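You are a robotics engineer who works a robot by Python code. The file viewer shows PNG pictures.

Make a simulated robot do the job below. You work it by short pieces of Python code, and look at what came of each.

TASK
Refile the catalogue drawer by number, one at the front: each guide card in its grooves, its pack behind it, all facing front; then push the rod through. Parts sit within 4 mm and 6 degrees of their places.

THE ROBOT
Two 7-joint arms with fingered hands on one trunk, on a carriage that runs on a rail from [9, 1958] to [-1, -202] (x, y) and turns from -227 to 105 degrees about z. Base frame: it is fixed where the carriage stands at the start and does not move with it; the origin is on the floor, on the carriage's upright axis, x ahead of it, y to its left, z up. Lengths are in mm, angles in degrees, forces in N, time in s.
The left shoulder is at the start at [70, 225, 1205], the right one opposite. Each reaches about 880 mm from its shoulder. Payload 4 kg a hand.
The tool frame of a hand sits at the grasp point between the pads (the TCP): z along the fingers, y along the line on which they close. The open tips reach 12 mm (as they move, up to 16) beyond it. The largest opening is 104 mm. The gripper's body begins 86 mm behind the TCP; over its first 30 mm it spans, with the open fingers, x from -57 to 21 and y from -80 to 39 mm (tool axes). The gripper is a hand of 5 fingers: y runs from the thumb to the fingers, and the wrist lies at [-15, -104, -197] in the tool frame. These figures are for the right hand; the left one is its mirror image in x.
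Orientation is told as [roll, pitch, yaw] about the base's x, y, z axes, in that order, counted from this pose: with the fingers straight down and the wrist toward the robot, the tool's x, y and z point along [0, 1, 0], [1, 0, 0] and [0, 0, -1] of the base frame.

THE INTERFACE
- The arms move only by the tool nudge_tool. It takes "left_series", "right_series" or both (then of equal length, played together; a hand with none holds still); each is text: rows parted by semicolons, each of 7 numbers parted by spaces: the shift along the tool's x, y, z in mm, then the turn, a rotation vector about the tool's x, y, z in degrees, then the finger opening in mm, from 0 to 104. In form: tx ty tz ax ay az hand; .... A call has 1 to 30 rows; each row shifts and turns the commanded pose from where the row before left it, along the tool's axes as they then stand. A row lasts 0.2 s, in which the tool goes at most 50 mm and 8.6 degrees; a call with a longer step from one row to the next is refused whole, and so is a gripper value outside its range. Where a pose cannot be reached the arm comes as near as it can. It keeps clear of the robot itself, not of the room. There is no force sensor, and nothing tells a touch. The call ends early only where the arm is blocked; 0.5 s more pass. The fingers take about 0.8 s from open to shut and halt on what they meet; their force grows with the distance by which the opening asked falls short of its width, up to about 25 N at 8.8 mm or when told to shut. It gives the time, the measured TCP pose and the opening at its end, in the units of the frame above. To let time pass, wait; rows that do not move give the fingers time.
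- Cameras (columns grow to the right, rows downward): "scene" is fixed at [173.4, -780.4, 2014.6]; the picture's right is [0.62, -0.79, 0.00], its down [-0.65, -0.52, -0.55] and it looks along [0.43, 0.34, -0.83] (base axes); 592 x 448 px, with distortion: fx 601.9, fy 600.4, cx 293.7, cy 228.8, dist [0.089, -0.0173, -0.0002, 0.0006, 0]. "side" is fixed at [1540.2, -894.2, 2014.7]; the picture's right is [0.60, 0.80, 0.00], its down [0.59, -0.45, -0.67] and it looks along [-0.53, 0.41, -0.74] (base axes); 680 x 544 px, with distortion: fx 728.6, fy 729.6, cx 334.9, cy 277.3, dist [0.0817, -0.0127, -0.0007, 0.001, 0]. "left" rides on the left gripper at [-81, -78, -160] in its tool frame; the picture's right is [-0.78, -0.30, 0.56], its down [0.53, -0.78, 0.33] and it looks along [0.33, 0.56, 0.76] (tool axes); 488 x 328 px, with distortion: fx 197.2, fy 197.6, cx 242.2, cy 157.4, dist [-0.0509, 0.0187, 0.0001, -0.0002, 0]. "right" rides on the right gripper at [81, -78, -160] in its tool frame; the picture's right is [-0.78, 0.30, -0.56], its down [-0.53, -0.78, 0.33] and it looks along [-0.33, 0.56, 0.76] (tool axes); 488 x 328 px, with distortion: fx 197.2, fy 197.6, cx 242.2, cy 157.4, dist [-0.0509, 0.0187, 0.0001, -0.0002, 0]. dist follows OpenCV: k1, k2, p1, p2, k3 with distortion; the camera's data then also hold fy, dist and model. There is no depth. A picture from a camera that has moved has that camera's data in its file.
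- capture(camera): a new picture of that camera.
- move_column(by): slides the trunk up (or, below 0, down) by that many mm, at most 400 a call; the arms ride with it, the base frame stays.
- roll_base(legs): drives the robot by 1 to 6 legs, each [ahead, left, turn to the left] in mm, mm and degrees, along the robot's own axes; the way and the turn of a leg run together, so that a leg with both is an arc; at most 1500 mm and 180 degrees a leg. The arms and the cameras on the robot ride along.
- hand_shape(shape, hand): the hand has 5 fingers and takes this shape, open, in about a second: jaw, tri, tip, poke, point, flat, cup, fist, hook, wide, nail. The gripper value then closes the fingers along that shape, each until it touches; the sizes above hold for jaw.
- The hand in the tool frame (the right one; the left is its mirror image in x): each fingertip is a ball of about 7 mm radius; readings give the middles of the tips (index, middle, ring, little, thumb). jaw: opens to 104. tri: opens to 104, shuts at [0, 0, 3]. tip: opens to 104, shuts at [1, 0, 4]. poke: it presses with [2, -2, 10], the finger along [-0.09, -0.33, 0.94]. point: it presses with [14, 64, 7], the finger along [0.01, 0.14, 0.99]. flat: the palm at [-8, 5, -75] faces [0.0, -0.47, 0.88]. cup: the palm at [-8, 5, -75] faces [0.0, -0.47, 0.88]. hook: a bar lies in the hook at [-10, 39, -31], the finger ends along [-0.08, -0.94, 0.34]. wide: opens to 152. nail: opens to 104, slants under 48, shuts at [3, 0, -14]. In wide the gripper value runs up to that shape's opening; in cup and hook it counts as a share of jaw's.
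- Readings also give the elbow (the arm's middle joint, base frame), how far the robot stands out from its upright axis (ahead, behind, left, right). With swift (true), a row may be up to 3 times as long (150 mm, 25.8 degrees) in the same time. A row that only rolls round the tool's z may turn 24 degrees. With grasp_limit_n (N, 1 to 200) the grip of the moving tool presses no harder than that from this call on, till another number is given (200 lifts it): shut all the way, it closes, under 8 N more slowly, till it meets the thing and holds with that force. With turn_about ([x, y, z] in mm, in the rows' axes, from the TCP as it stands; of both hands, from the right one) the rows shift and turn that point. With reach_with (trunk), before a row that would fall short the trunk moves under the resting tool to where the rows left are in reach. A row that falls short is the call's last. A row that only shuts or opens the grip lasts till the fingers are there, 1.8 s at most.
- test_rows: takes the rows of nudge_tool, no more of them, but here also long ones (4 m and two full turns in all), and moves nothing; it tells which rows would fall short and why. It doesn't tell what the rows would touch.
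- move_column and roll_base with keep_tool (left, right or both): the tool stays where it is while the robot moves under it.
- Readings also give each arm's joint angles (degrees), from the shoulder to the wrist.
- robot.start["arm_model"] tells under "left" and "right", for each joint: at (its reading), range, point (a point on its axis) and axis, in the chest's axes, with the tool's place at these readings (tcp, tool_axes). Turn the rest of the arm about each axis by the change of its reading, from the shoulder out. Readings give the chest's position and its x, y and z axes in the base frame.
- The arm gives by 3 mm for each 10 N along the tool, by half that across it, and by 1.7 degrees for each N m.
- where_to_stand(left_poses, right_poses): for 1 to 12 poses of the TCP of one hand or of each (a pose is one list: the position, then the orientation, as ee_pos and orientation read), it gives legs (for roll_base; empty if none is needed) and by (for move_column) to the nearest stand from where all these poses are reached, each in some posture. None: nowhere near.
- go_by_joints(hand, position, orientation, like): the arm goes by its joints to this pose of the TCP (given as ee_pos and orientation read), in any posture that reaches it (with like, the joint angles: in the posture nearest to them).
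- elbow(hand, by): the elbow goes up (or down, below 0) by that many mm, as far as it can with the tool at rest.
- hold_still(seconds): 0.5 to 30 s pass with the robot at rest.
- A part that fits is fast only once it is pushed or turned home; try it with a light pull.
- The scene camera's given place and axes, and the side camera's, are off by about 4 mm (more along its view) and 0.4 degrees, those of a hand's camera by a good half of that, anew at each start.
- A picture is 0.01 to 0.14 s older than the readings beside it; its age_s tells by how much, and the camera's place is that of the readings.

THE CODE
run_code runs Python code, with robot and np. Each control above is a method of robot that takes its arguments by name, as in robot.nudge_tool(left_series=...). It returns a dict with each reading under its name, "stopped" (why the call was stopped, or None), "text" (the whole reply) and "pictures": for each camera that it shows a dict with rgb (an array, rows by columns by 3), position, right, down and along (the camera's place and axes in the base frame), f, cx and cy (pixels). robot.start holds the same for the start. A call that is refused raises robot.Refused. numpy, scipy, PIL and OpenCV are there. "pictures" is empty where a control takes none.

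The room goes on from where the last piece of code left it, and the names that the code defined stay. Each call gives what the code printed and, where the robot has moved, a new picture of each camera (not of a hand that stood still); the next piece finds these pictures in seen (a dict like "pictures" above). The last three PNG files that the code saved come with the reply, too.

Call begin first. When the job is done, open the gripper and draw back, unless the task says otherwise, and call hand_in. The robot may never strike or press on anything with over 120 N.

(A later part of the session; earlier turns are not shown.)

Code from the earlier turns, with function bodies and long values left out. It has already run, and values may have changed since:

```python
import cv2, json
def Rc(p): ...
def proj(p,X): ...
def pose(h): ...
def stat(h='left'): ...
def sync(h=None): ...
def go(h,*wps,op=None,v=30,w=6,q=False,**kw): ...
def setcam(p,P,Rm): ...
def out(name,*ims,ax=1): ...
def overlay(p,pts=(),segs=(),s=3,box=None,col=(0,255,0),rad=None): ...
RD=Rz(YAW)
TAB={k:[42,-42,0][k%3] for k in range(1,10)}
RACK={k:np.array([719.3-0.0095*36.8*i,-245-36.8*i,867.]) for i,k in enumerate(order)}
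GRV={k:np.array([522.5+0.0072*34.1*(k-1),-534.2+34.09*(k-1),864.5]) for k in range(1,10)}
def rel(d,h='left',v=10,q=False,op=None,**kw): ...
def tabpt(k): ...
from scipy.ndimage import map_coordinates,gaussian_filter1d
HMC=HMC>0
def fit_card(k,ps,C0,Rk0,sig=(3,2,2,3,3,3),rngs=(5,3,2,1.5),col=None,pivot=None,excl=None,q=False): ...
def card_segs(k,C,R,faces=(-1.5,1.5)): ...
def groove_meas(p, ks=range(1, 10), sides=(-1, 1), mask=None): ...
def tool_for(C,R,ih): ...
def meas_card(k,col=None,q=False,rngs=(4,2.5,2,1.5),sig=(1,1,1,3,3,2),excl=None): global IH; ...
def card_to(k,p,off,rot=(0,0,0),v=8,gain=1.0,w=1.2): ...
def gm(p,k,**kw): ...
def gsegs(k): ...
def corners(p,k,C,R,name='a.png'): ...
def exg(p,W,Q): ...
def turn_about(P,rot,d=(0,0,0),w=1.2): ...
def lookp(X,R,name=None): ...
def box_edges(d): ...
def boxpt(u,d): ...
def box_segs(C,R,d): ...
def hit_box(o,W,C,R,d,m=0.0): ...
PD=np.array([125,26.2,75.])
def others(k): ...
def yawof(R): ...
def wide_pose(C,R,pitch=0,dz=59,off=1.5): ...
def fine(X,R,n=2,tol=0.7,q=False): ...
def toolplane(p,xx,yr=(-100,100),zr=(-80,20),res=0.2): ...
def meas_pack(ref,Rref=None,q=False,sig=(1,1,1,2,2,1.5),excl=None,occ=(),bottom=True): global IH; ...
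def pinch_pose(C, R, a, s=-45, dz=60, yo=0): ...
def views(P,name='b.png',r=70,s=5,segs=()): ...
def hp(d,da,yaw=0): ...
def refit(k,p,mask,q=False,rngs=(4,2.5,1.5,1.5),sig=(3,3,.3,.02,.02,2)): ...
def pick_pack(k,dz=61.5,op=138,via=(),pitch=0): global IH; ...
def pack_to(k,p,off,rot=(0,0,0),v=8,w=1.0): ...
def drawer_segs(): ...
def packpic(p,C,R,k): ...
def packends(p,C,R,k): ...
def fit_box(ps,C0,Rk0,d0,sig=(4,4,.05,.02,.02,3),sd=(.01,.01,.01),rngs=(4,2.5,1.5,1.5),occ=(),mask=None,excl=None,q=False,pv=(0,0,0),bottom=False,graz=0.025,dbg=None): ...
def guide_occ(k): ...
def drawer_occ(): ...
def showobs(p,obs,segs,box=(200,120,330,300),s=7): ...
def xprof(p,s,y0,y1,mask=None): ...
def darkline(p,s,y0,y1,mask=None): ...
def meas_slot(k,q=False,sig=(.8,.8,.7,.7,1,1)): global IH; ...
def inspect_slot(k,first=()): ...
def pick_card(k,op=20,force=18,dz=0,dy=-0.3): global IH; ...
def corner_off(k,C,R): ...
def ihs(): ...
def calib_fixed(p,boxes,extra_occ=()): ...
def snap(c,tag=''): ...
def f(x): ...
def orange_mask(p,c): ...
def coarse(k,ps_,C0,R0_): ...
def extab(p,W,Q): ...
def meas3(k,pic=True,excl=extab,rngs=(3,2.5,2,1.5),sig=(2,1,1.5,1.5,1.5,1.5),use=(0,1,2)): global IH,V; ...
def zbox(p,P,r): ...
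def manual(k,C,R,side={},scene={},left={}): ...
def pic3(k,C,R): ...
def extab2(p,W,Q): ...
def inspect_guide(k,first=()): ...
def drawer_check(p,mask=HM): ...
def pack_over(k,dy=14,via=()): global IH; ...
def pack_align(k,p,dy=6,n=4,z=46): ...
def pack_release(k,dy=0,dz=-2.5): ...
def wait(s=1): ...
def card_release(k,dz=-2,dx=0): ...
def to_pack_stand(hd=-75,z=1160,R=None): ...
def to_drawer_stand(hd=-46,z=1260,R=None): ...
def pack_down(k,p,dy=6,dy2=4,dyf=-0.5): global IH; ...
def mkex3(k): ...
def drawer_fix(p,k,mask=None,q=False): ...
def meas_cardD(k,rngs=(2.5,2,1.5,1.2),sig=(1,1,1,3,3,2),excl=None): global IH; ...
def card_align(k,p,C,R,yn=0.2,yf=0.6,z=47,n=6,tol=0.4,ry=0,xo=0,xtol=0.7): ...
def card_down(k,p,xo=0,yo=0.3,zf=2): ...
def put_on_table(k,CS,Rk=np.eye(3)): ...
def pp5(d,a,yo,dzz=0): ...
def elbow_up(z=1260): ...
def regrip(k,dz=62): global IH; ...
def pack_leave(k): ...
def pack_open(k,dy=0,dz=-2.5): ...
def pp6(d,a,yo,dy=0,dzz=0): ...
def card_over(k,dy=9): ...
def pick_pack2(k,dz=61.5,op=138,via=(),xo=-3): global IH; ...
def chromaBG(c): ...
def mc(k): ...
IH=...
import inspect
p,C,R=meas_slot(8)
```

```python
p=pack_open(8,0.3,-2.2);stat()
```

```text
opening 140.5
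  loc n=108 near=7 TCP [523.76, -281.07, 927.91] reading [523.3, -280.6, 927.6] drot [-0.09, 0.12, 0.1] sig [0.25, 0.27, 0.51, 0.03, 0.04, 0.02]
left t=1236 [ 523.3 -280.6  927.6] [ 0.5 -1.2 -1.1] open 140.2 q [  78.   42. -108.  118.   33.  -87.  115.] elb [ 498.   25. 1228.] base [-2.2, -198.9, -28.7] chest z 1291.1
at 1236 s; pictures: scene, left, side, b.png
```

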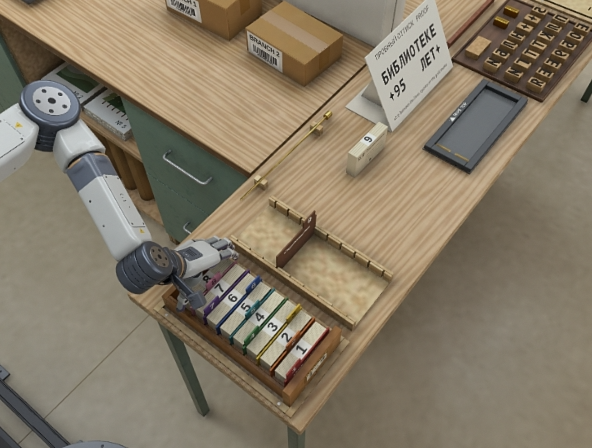

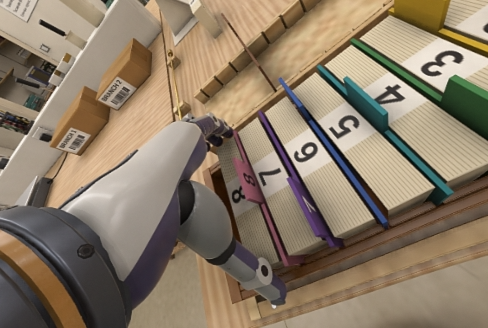

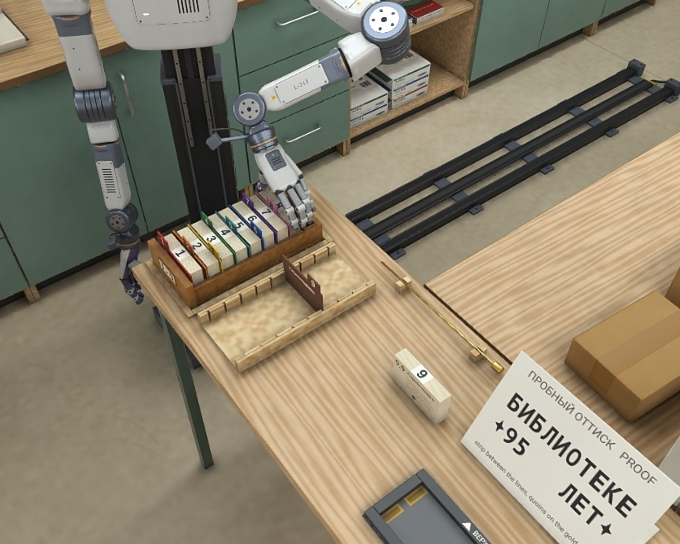

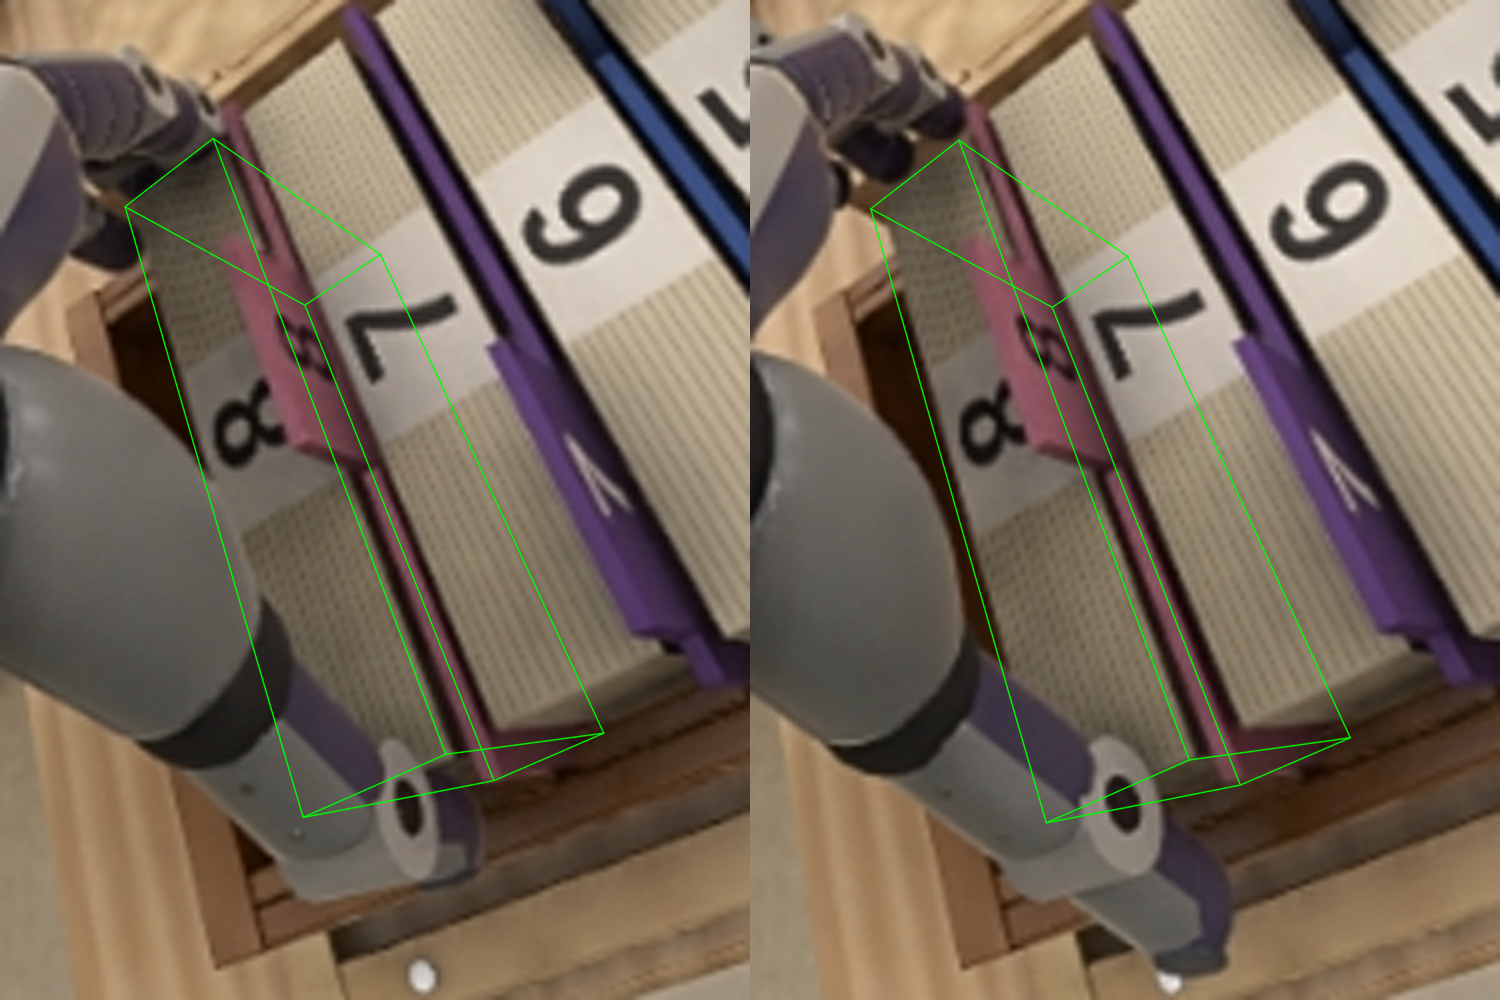

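```python
p,C,R=pack_leave(8);stat()
```

```text
tri 95.8 [[-8.7, 59.0, 2.5], [9.2, 60.0, 3.5], [24.1, -6.8, -50.8], [37.2, -8.5, -55.1], [-1.6, -59.9, 1.9]]
opening 19.8
  loc n=165 near=29 TCP [598.22, -290.0, 1004.11] reading [598.9, -290.4, 1003.8] drot [0.1, -0.01, 0.06] sig [0.18, 0.18, 0.32, 0.02, 0.02, 0.01]
  box [ 523.4 -280.   865.8] rot [-0.18, 0.13, -1.12] sd [0.15, 0.09, 0.23, 0.08, 0.16, 0.06] n [101] med [0.11]
pack 8 off [-0.89, -1.21, 1.28] rot [-0.18, 0.13, -0.74]
  grooves {(-1, 9): -0.85, (1, 9): -1.05}
left t=1246 [ 598.9 -290.4 1003.8] [  0.5  -0.1 -90.2] open 18.7 q [  89.   55. -104.   95.  106.  -42.  -31.] elb [ 483.   96. 1281.] base [-2.2, -198.9, -28.7] chest z 1290.8
at 1246 s; pictures: scene, left, side, a.png
```

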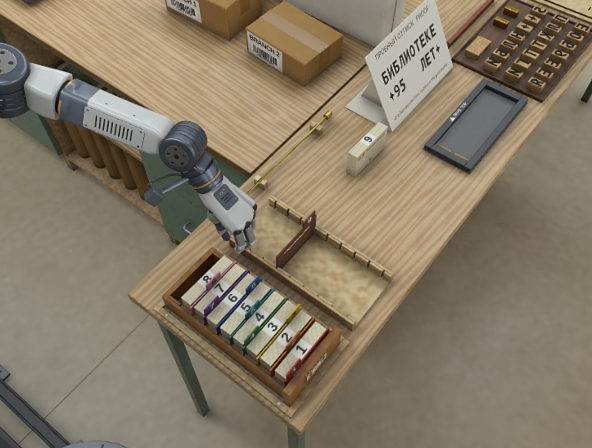

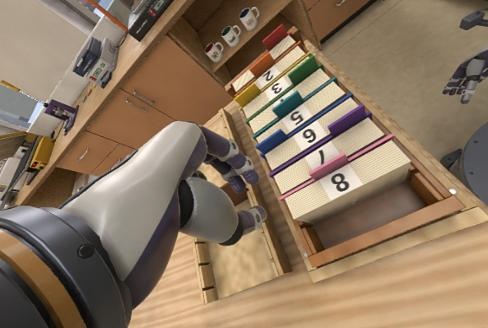

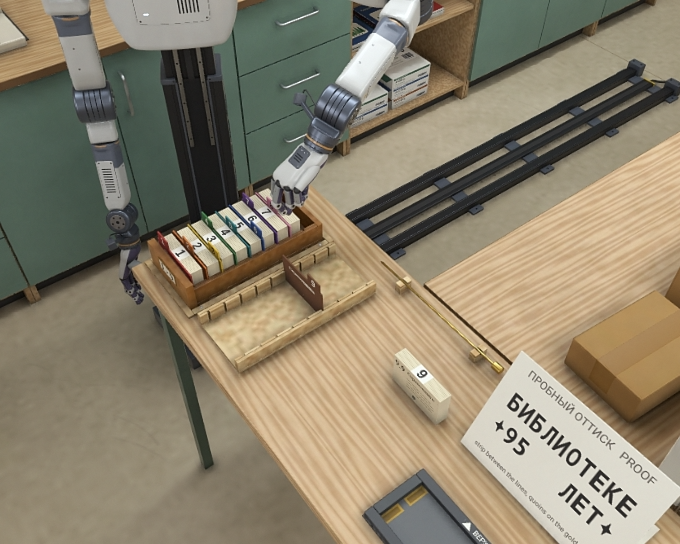

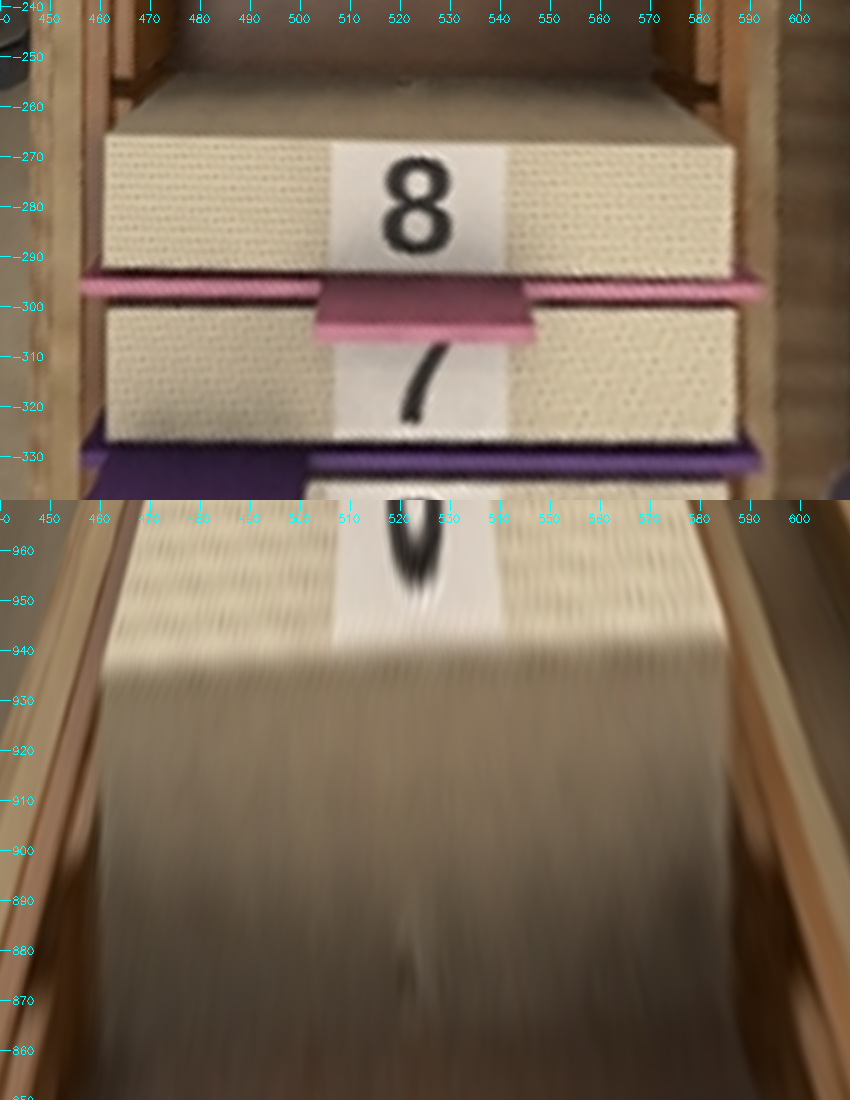

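```python
print(RACK[9],TAB[9],tabpt(9))
rel([0,0,15],q=True)
p,C,R=pick_card(9,op=15,force=10,dz=1);stat()
```

```text
[ 718.3 -355.4  867. ] 42 [ 760.3 -355.7  956.5]
opening 17.1
left t=1256 [ 759.1 -356.   956.8] [ -0.1  -0.4 -90.5] open 14.0 q [ 77.  19. -87.  20. 123. -63. -73.] elb [ 491. -111. 1221.] base [-2.2, -198.9, -28.7] chest z 1290.8
   vis err [-0.7 -0.7 -0.4] [-0.21, 0.14, -0.13]
opening 1.8
1.0 [[-8.3, 4.5, 4.0], [8.6, 6.3, 2.8], [25.8, -3.7, -65.3], [36.9, -4.8, -71.5], [0.1, -8.0, 1.5]]
  loc n=160 near=9 TCP [759.59, -356.65, 995.34] reading [759.4, -356.3, 995.2] drot [0.18, 0.02, 0.01] sig [0.25, 0.24, 0.5, 0.02, 0.02, 0.01]
  card 9 x [0.29, 0.31, 0.41, -0.2, 0.94, -1.14] sd [0.13, 0.14, 0.34, 0.07, 0.13, 0.08] n [84] med [0.06]
  near corner [129.01, -86.41, 39.2] far corner [263.95, -89.23, 41.73] rot [2.26, -1.1, -1.18]
left t=1261 [ 759.4 -356.3  995.2] [ -0.1  -0.4 -90.5] open 1.0 q [ 82.  23. -91.  28. 125. -63. -68.] elb [ 503.  -93. 1242.] base [-2.2, -198.9, -28.7] chest z 1290.1
at 1261 s; pictures: scene, left, side, a.png
```

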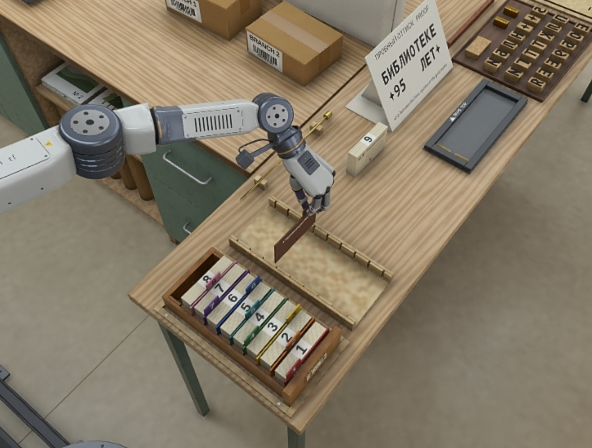

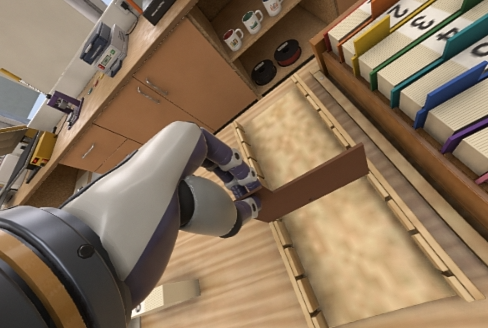

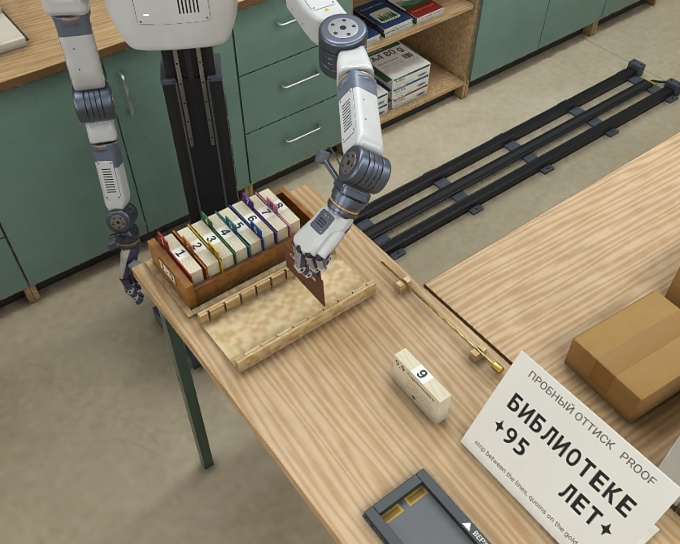

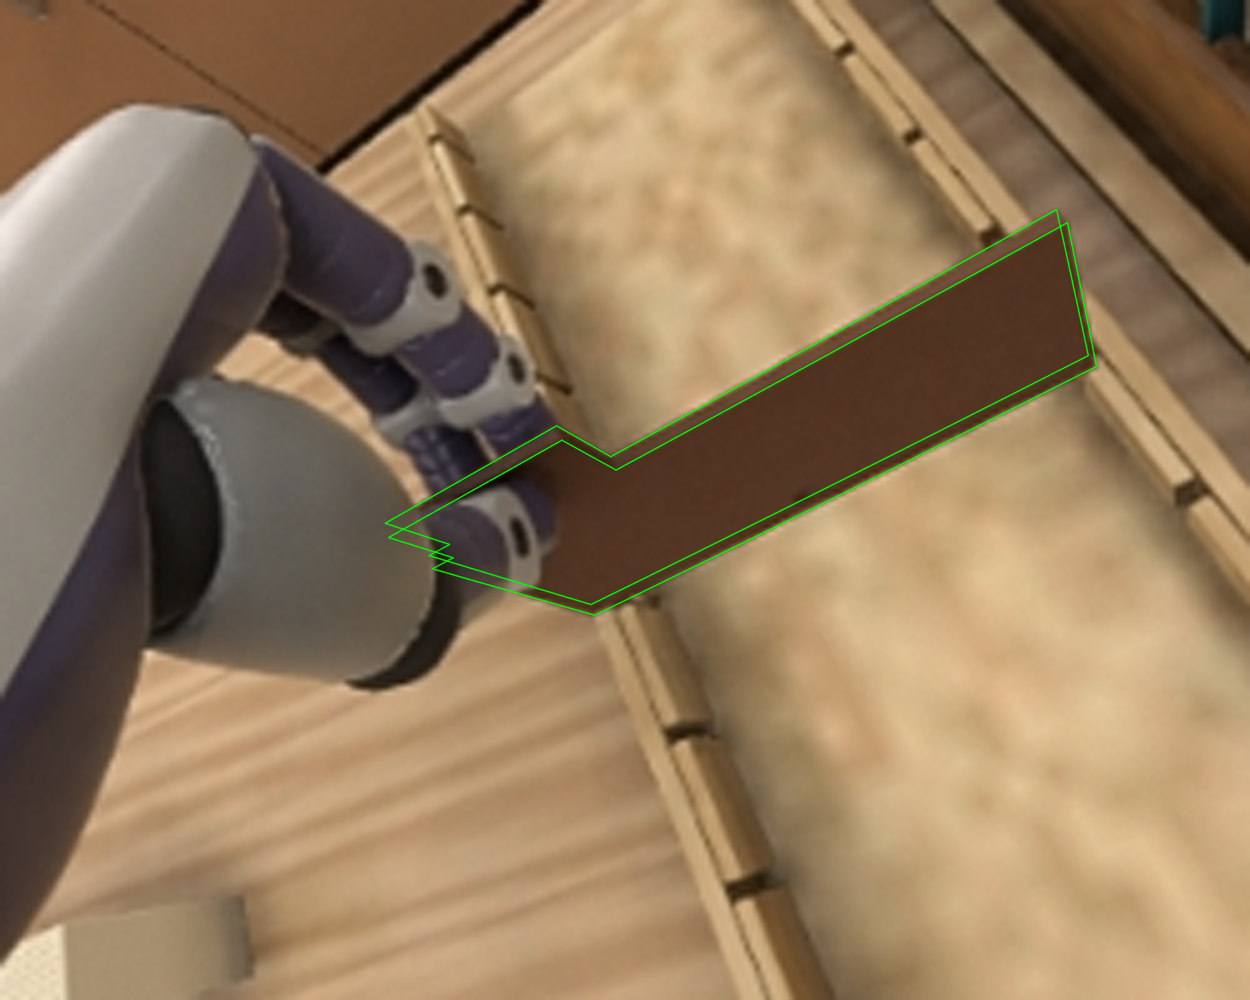

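```python
k=9
Xt,Rt=tool_for(GRV[k]+[0,9,88],RD,IH);sync('left');X,R_=pose('left')
r=go('left',(np.r_[X[:2],1068],R_,15),(np.r_[Xt[:2],1068],Rt),(Xt,Rt,12),v=22,q=True);stat()
wait(0.8);p,C,R=meas_card(k,q=True,rngs=(6,3,2,1.5));print(corner_off(k,C,R));print(groove_meas(p,[9],mask=HMC*0))
out('a.png',overlay(p,segs=card_segs(k,C,R),s=5,box=(150,100,400,300)))
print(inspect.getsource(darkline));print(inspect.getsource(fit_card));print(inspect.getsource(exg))
```

```text
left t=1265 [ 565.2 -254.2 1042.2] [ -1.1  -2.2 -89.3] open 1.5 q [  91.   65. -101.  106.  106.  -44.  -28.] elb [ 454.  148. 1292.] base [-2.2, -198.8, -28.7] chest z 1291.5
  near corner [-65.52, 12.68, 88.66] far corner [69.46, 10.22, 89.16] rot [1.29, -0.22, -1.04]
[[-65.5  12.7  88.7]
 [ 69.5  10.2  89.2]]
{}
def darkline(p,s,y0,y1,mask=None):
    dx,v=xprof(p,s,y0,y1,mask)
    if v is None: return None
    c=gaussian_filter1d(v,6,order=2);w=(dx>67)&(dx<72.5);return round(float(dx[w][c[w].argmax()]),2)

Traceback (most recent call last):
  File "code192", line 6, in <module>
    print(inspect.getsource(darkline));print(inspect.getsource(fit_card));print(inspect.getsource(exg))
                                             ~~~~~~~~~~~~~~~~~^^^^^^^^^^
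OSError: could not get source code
at 1266 s; pictures: scene, left, side, a.png
```

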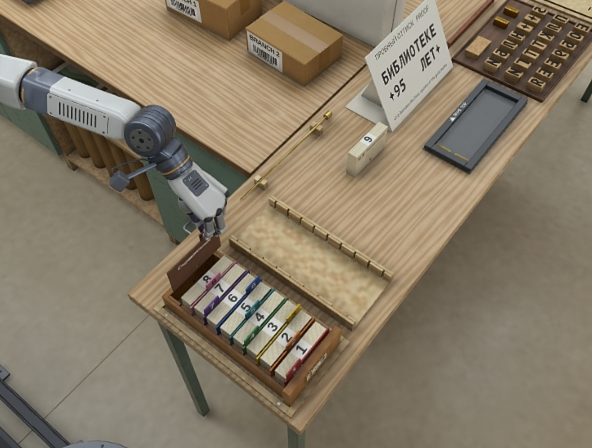

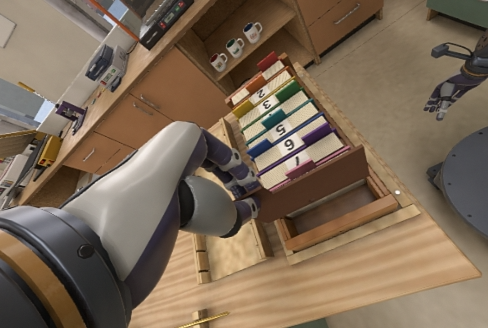

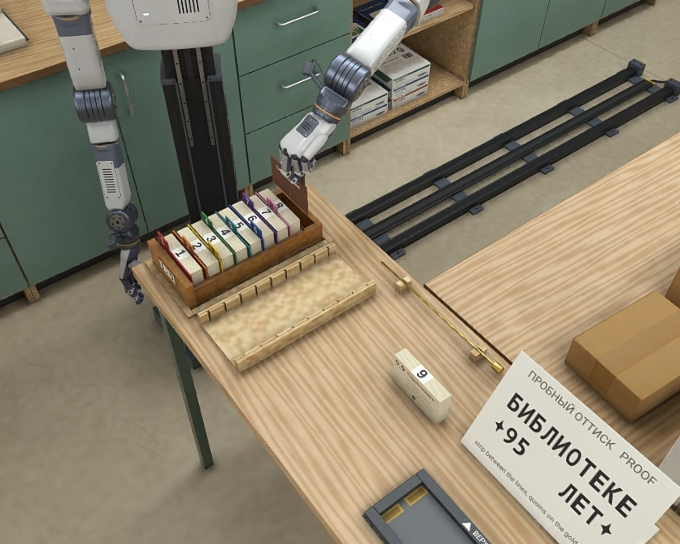

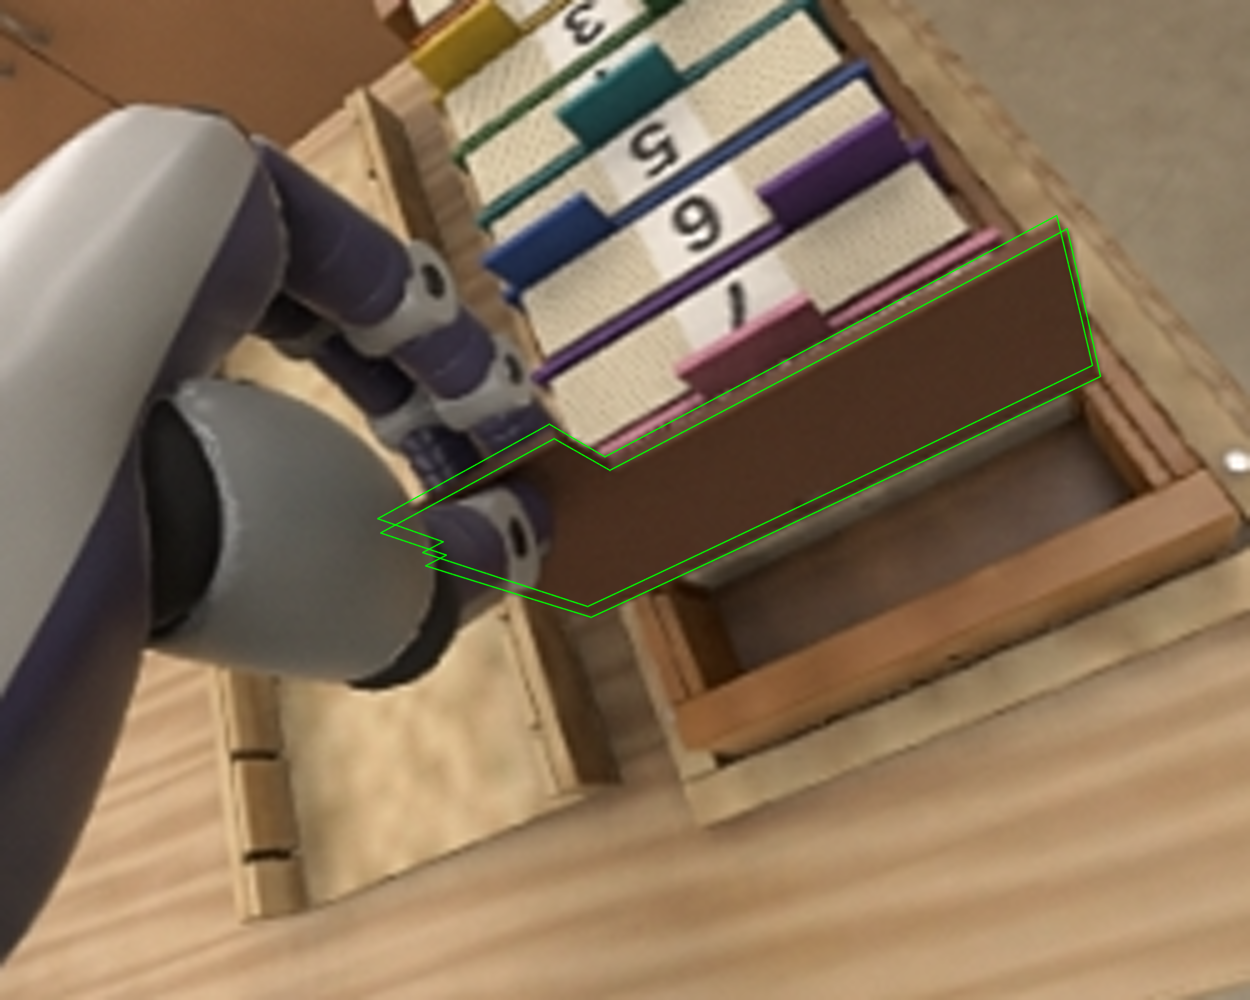

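```python
def backwall(p):
    g=cv2.cvtColor(p['rgb'],cv2.COLOR_RGB2GRAY).astype(np.float32);res=[]
    for x0,x1 in((-55,-25),(25,55)):
        dy=np.arange(27,40,0.1);dx=np.linspace(x0,x1,20);DX,DY=np.meshgrid(dx,dy)
        P=GRV[9]+np.c_[DX.ravel(),DY.ravel(),np.full(DX.size,43.5)]@RD.T;uv=proj(p,P)
        pr=map_coordinates(g,[uv[:,1],uv[:,0]],order=3).reshape(DX.shape).mean(1);d=gaussian_filter1d(pr,4,order=1);res.append(round(float(dy[d.argmax()]),2))
    return res
print(backwall(p))
card_to(9,p,[0,3.5,60],v=8,w=0.8)
p,C,R=meas_card(9,q=True,rngs=(3,2,1.5,1.2));print(corner_off(9,C,R),backwall(p),groove_meas(p,[9],mask=HMC*0),IH[0])
out('a.png',overlay(p,segs=card_segs(9,C,R)+gsegs(9),s=6,box=(220,110,420,280)))
```

```text
[32.1, 31.6]
  near corner [-68.04, 4.81, 61.55] far corner [66.96, 4.82, 61.13] rot [-0.41, 0.18, 0.01]
[[-68.    4.8  61.6]
 [ 67.    4.8  61.1]] [32.3, 31.9] {} [-38.3  -7.4  89.9]
at 1268 s; pictures: scene, left, side, a.png
```

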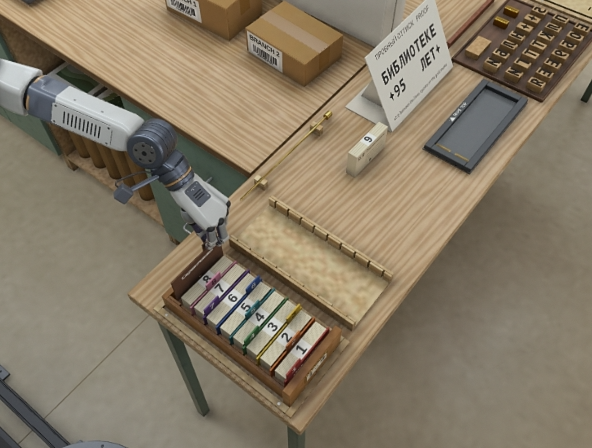

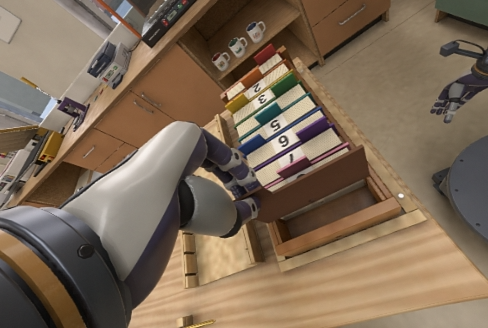

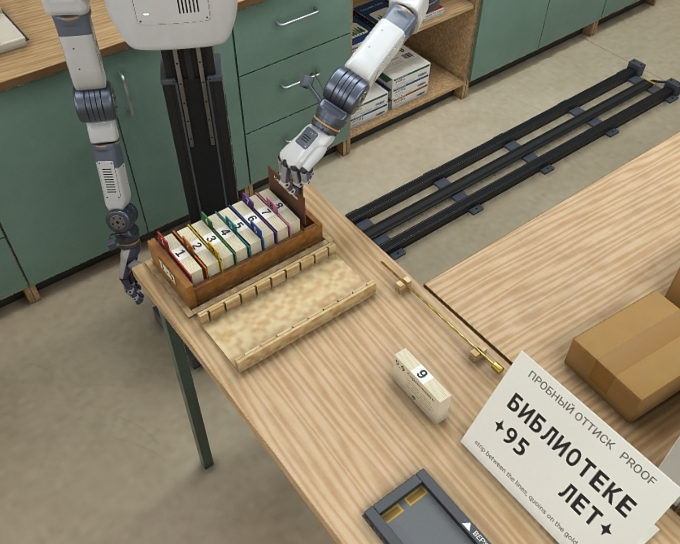

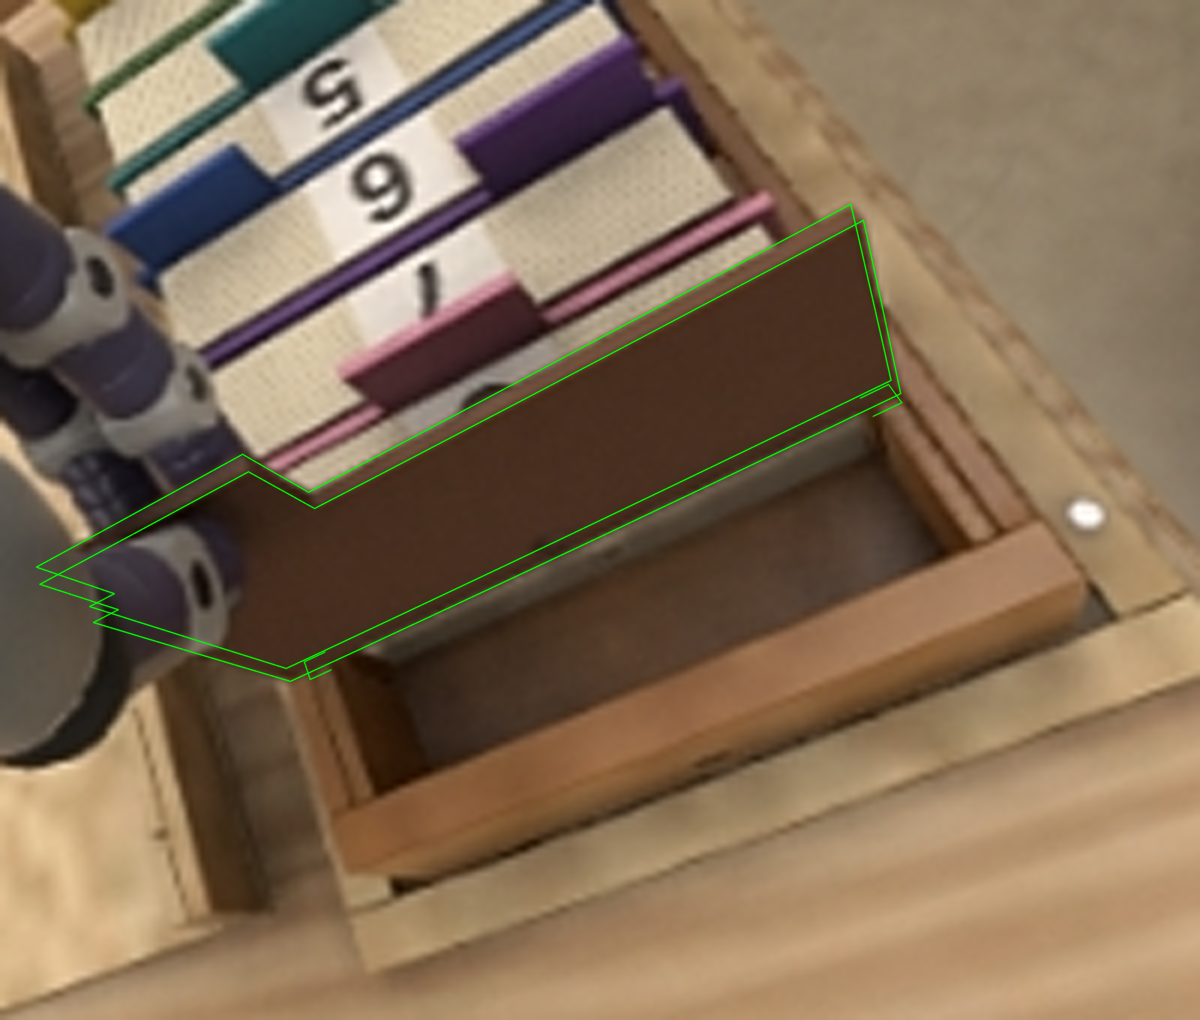

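```python
card_to(9,p,[0,0.2,54],v=4,w=0.9)
p,C,R=meas_card(9,q=True,rngs=(3,2,1.5,1.2));print(corner_off(9,C,R),backwall(p),groove_meas(p,[9],mask=HMC*0),IH[0], darkline(p,-1,280,300,HMC*0),darkline(p,1,280,300,HMC*0))
corners(p,9,C,R)
```

```text
near corner [-66.83, -0.6, 52.67] far corner [68.17, -0.55, 53.62] rot [0.0, -0.4, 0.02]
Traceback (most recent call last):
  File "code194", line 2, in <module>
    p,C,R=meas_card(9,q=True,rngs=(3,2,1.5,1.2));print(corner_off(9,C,R),backwall(p),groove_meas(p,[9],mask=HMC*0),IH[0], darkline(p,-1,280,300,HMC*0),darkline(p,1,280,300,HMC*0))
                                                                                                                          ~~~~~~~~^^^^^^^^^^^^^^^^^^^^
  File "code62", line 12, in darkline
    dx,v=xprof(p,s,y0,y1,mask)
         ~~~~~^^^^^^^^^^^^^^^^
  File "code62", line 7, in xprof
    if mask is not None: ok&=~mask[ui[:,1],ui[:,0]]
                         ^^^^^^^^^^^^^^^^^^^^^^^^^^
numpy._core._exceptions._UFuncOutputCastingError: Cannot cast ufunc 'bitwise_and' output from dtype('int64') to dtype('bool') with casting rule 'same_kind'
at 1270 s; pictures: scene, left, side
```

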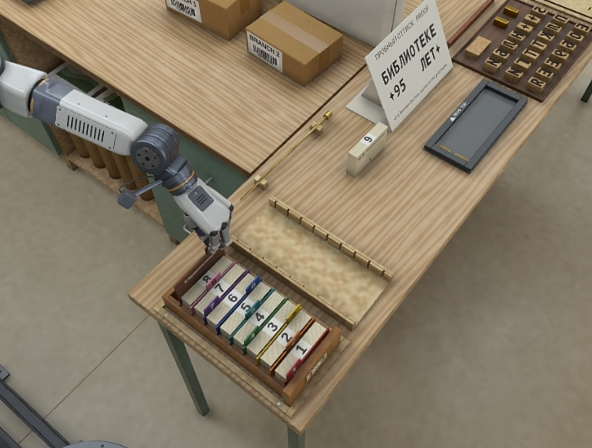

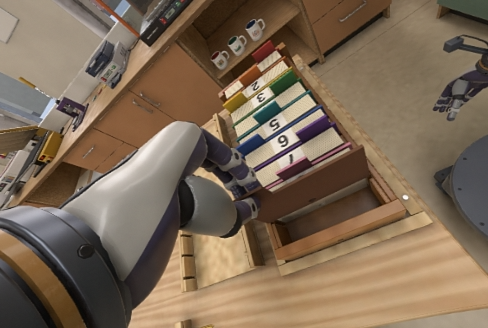

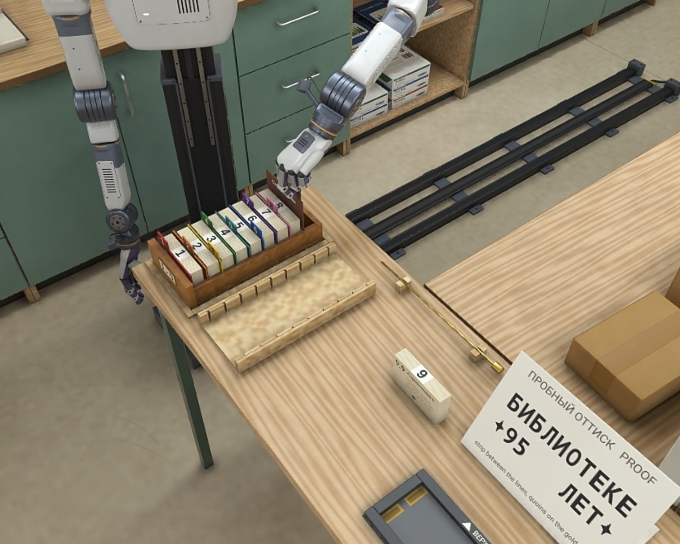

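```python
NOM=np.zeros_like(HMC,dtype=bool)
print(corner_off(9,C,R),backwall(p),groove_meas(p,[9],mask=NOM),IH[0], darkline(p,-1,280,300,NOM),darkline(p,1,280,300,NOM))
corners(p,9,C,R)
```

```text
[[-66.8  -0.6  52.7]
 [ 68.2  -0.5  53.6]] [32.4, 32.1] {(-1, 9): (np.float64(-0.3), np.float64(3.6)), (1, 9): (np.float64(-0.45), np.float64(2.7))} [-38.2  -7.4  90.1] 69.9 69.3
at 1270 s; pictures: a.png
```

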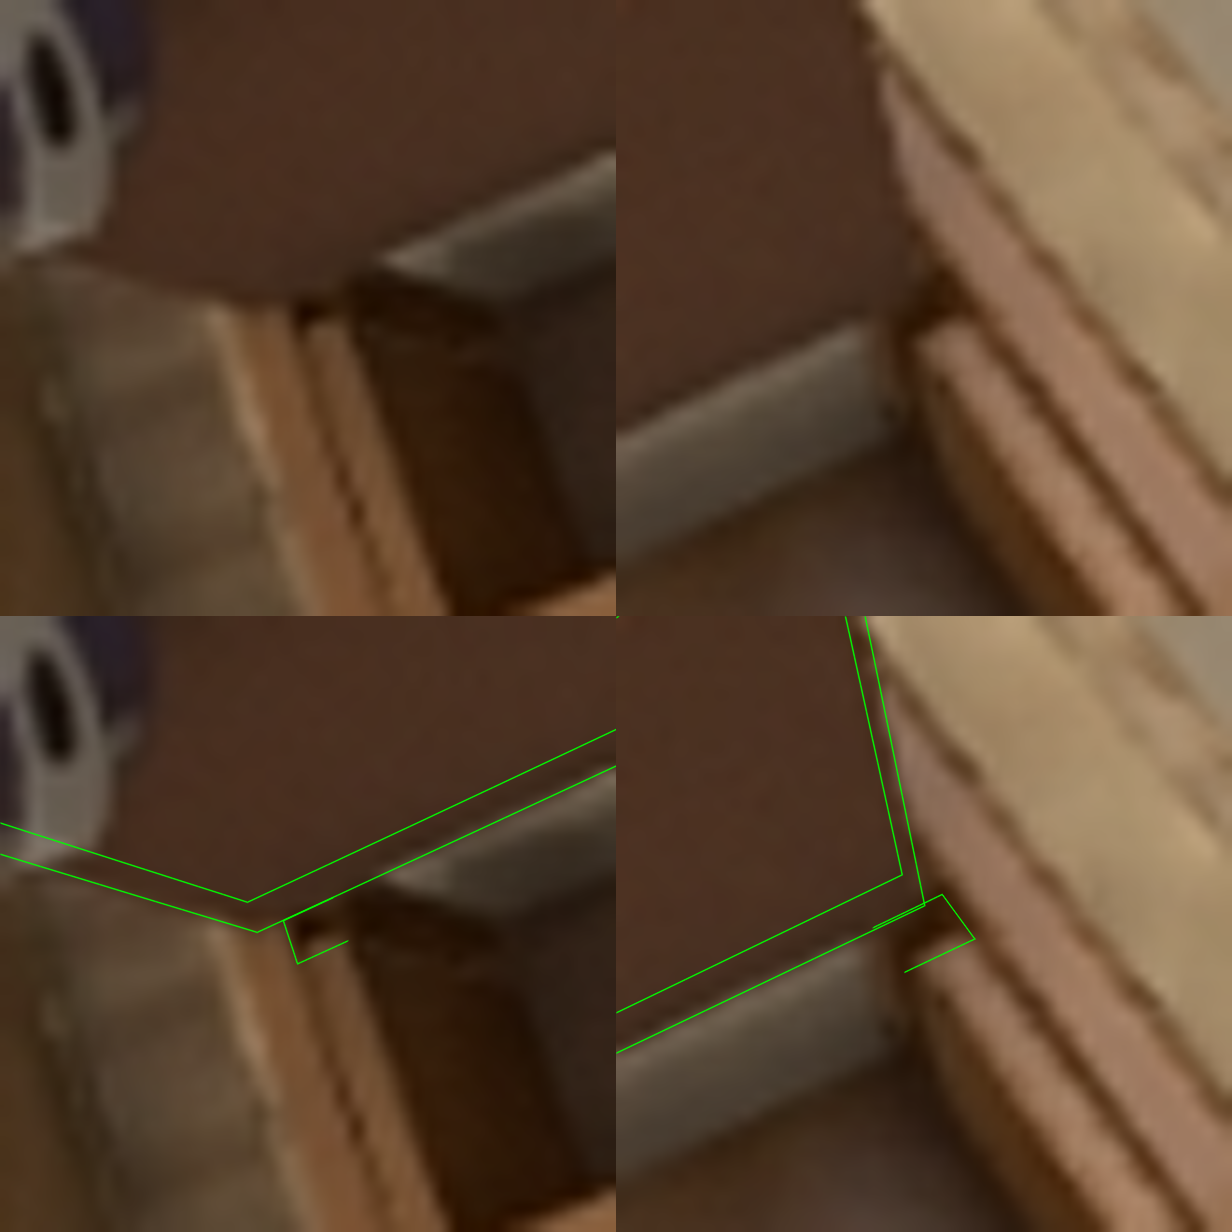

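```python
_df0=drawer_fix
def drawer_fix(p,k,mask=None,q=False):
    if k<9: return _df0(p,k,mask,q)
    dy=np.mean(backwall(p))-33.15
    n_=darkline(p,-1,280,300,NOM);f_=darkline(p,1,280,300,NOM);dx=0
    if n_ is not None and f_ is not None and abs(n_+f_-138.9)<0.9: dx=(f_-n_)/2
    sh=-(RD@np.array([dx,dy,0]));setcam(p,p['position']+sh,Rc(p).T);p['X']=p['X']+sh
    if not q: print('   fix dx %.2f dy %.2f'%(dx,dy),n_,f_)
p,C,R=meas_cardD(9)
p,C,R=card_align(9,p,C,R,yn=0.3,yf=0.5,z=46.5,xo=-0.2)
corners(p,9,C,R)
```

```text
fix dx -0.40 dy -0.65 70.0 69.2
  near corner [-66.51, 0.31, 52.68] far corner [68.49, 0.33, 53.68] rot [0.02, -0.42, 0.01]
   fix dx -0.70 dy -1.10 70.3 68.9
  near corner [-68.83, 7.38, 48.06] far corner [66.03, 1.75, 45.84] rot [1.8, 0.91, -2.4]
   fix dx -0.65 dy -1.05 70.2 68.9
  near corner [-68.65, 2.55, 48.05] far corner [66.33, 0.66, 46.87] rot [0.52, 0.5, -0.81]
   fix dx -0.35 dy -1.15 70.1 69.4
  near corner [-67.64, -0.67, 46.97] far corner [67.35, 0.97, 47.42] rot [0.1, -0.19, 0.7]
   fix dx -0.40 dy -0.75 70.0 69.2
  near corner [-66.74, 0.08, 45.43] far corner [68.25, 0.93, 46.26] rot [-0.01, -0.35, 0.36]
   fix dx -0.30 dy -0.95 70.0 69.4
  near corner [-66.58, -0.01, 45.43] far corner [68.41, 1.34, 46.72] rot [0.11, -0.55, 0.57]
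   fix dx -0.45 dy -1.05 70.0 69.1
  near corner [-66.75, 1.36, 44.67] far corner [68.23, 0.28, 46.28] rot [-0.3, -0.68, -0.46]
at 1279 s; pictures: scene, left, side, a.png
```

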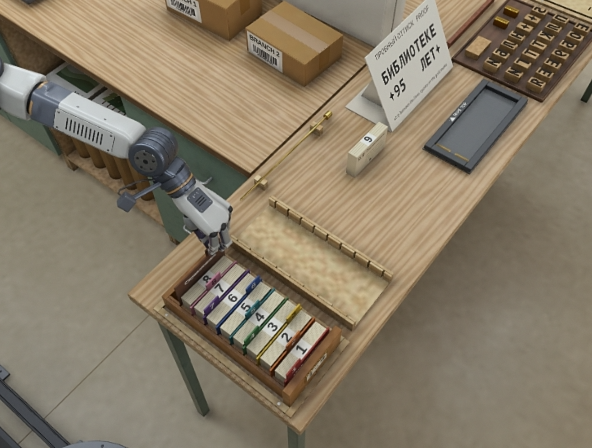

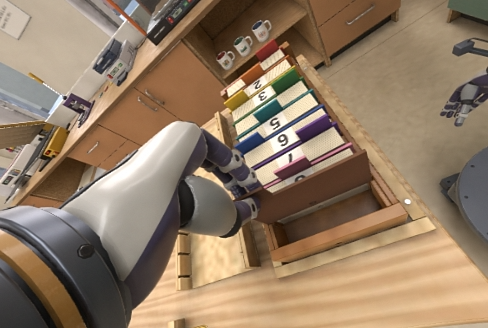

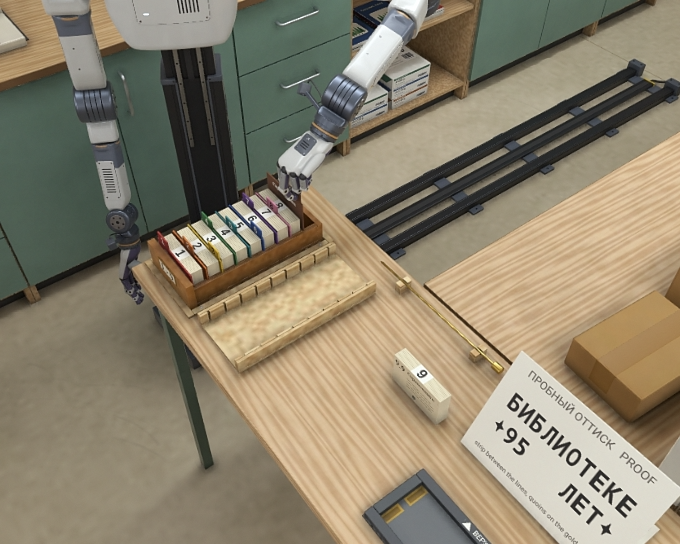

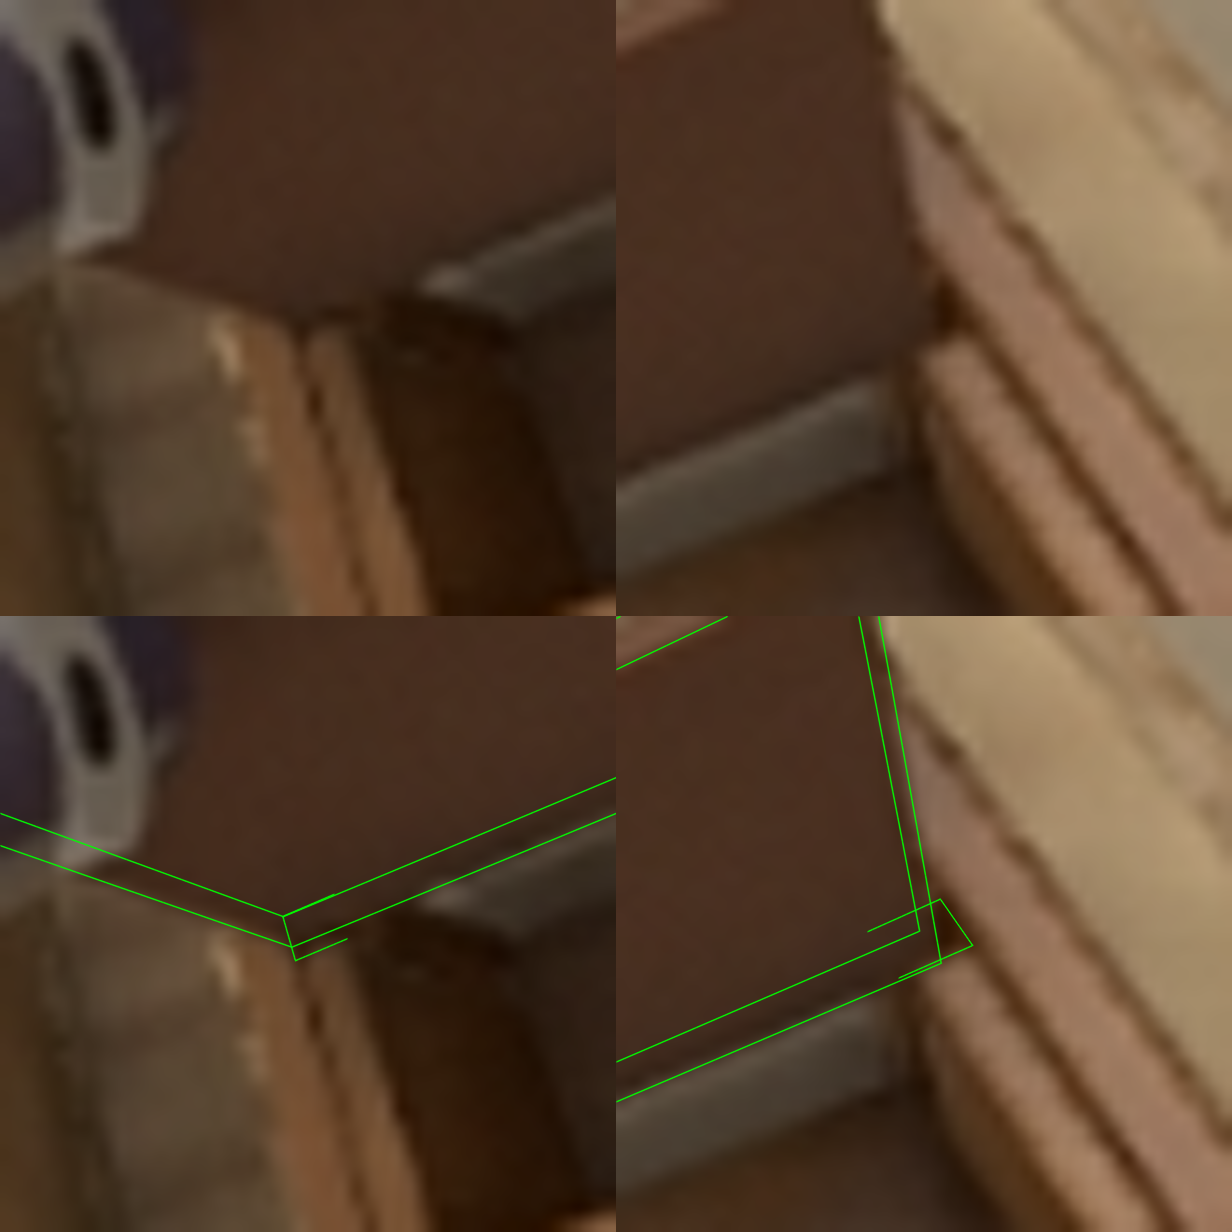

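```python
p,C,R=meas_cardD(9);print(IH[0])
p,C,R=card_align(9,p,C,R,yn=0.2,yf=0.3,z=46.5,xo=-0.4,n=4,tol=0.45,xtol=0.6);print(IH[0])
corners(p,9,C,R)
```

```text
fix dx -0.60 dy -1.15 70.1 68.9
  near corner [-66.73, 1.35, 44.51] far corner [68.26, 0.27, 46.14] rot [-0.29, -0.69, -0.46]
[-37.  -10.8  90.3]
   fix dx -0.70 dy -1.05 70.2 68.8
  near corner [-66.89, 1.56, 45.27] far corner [68.1, 0.52, 46.08] rot [0.3, -0.34, -0.44]
   fix dx -0.60 dy -1.40 70.1 68.9
  near corner [-68.87, 4.14, 47.86] far corner [66.05, -0.03, 45.99] rot [0.42, 0.79, -1.77]
   fix dx -0.30 dy -1.10 69.9 69.3
  near corner [-69.82, 0.88, 47.4] far corner [65.17, 0.12, 46.17] rot [0.07, 0.52, -0.32]
   fix dx -0.40 dy -1.20 70.0 69.2
  near corner [-69.71, 3.65, 47.1] far corner [65.23, -0.56, 46.34] rot [-0.07, 0.32, -1.79]
[-38.3 -14.2  90.1]
at 1284 s; pictures: scene, side, a.png
```

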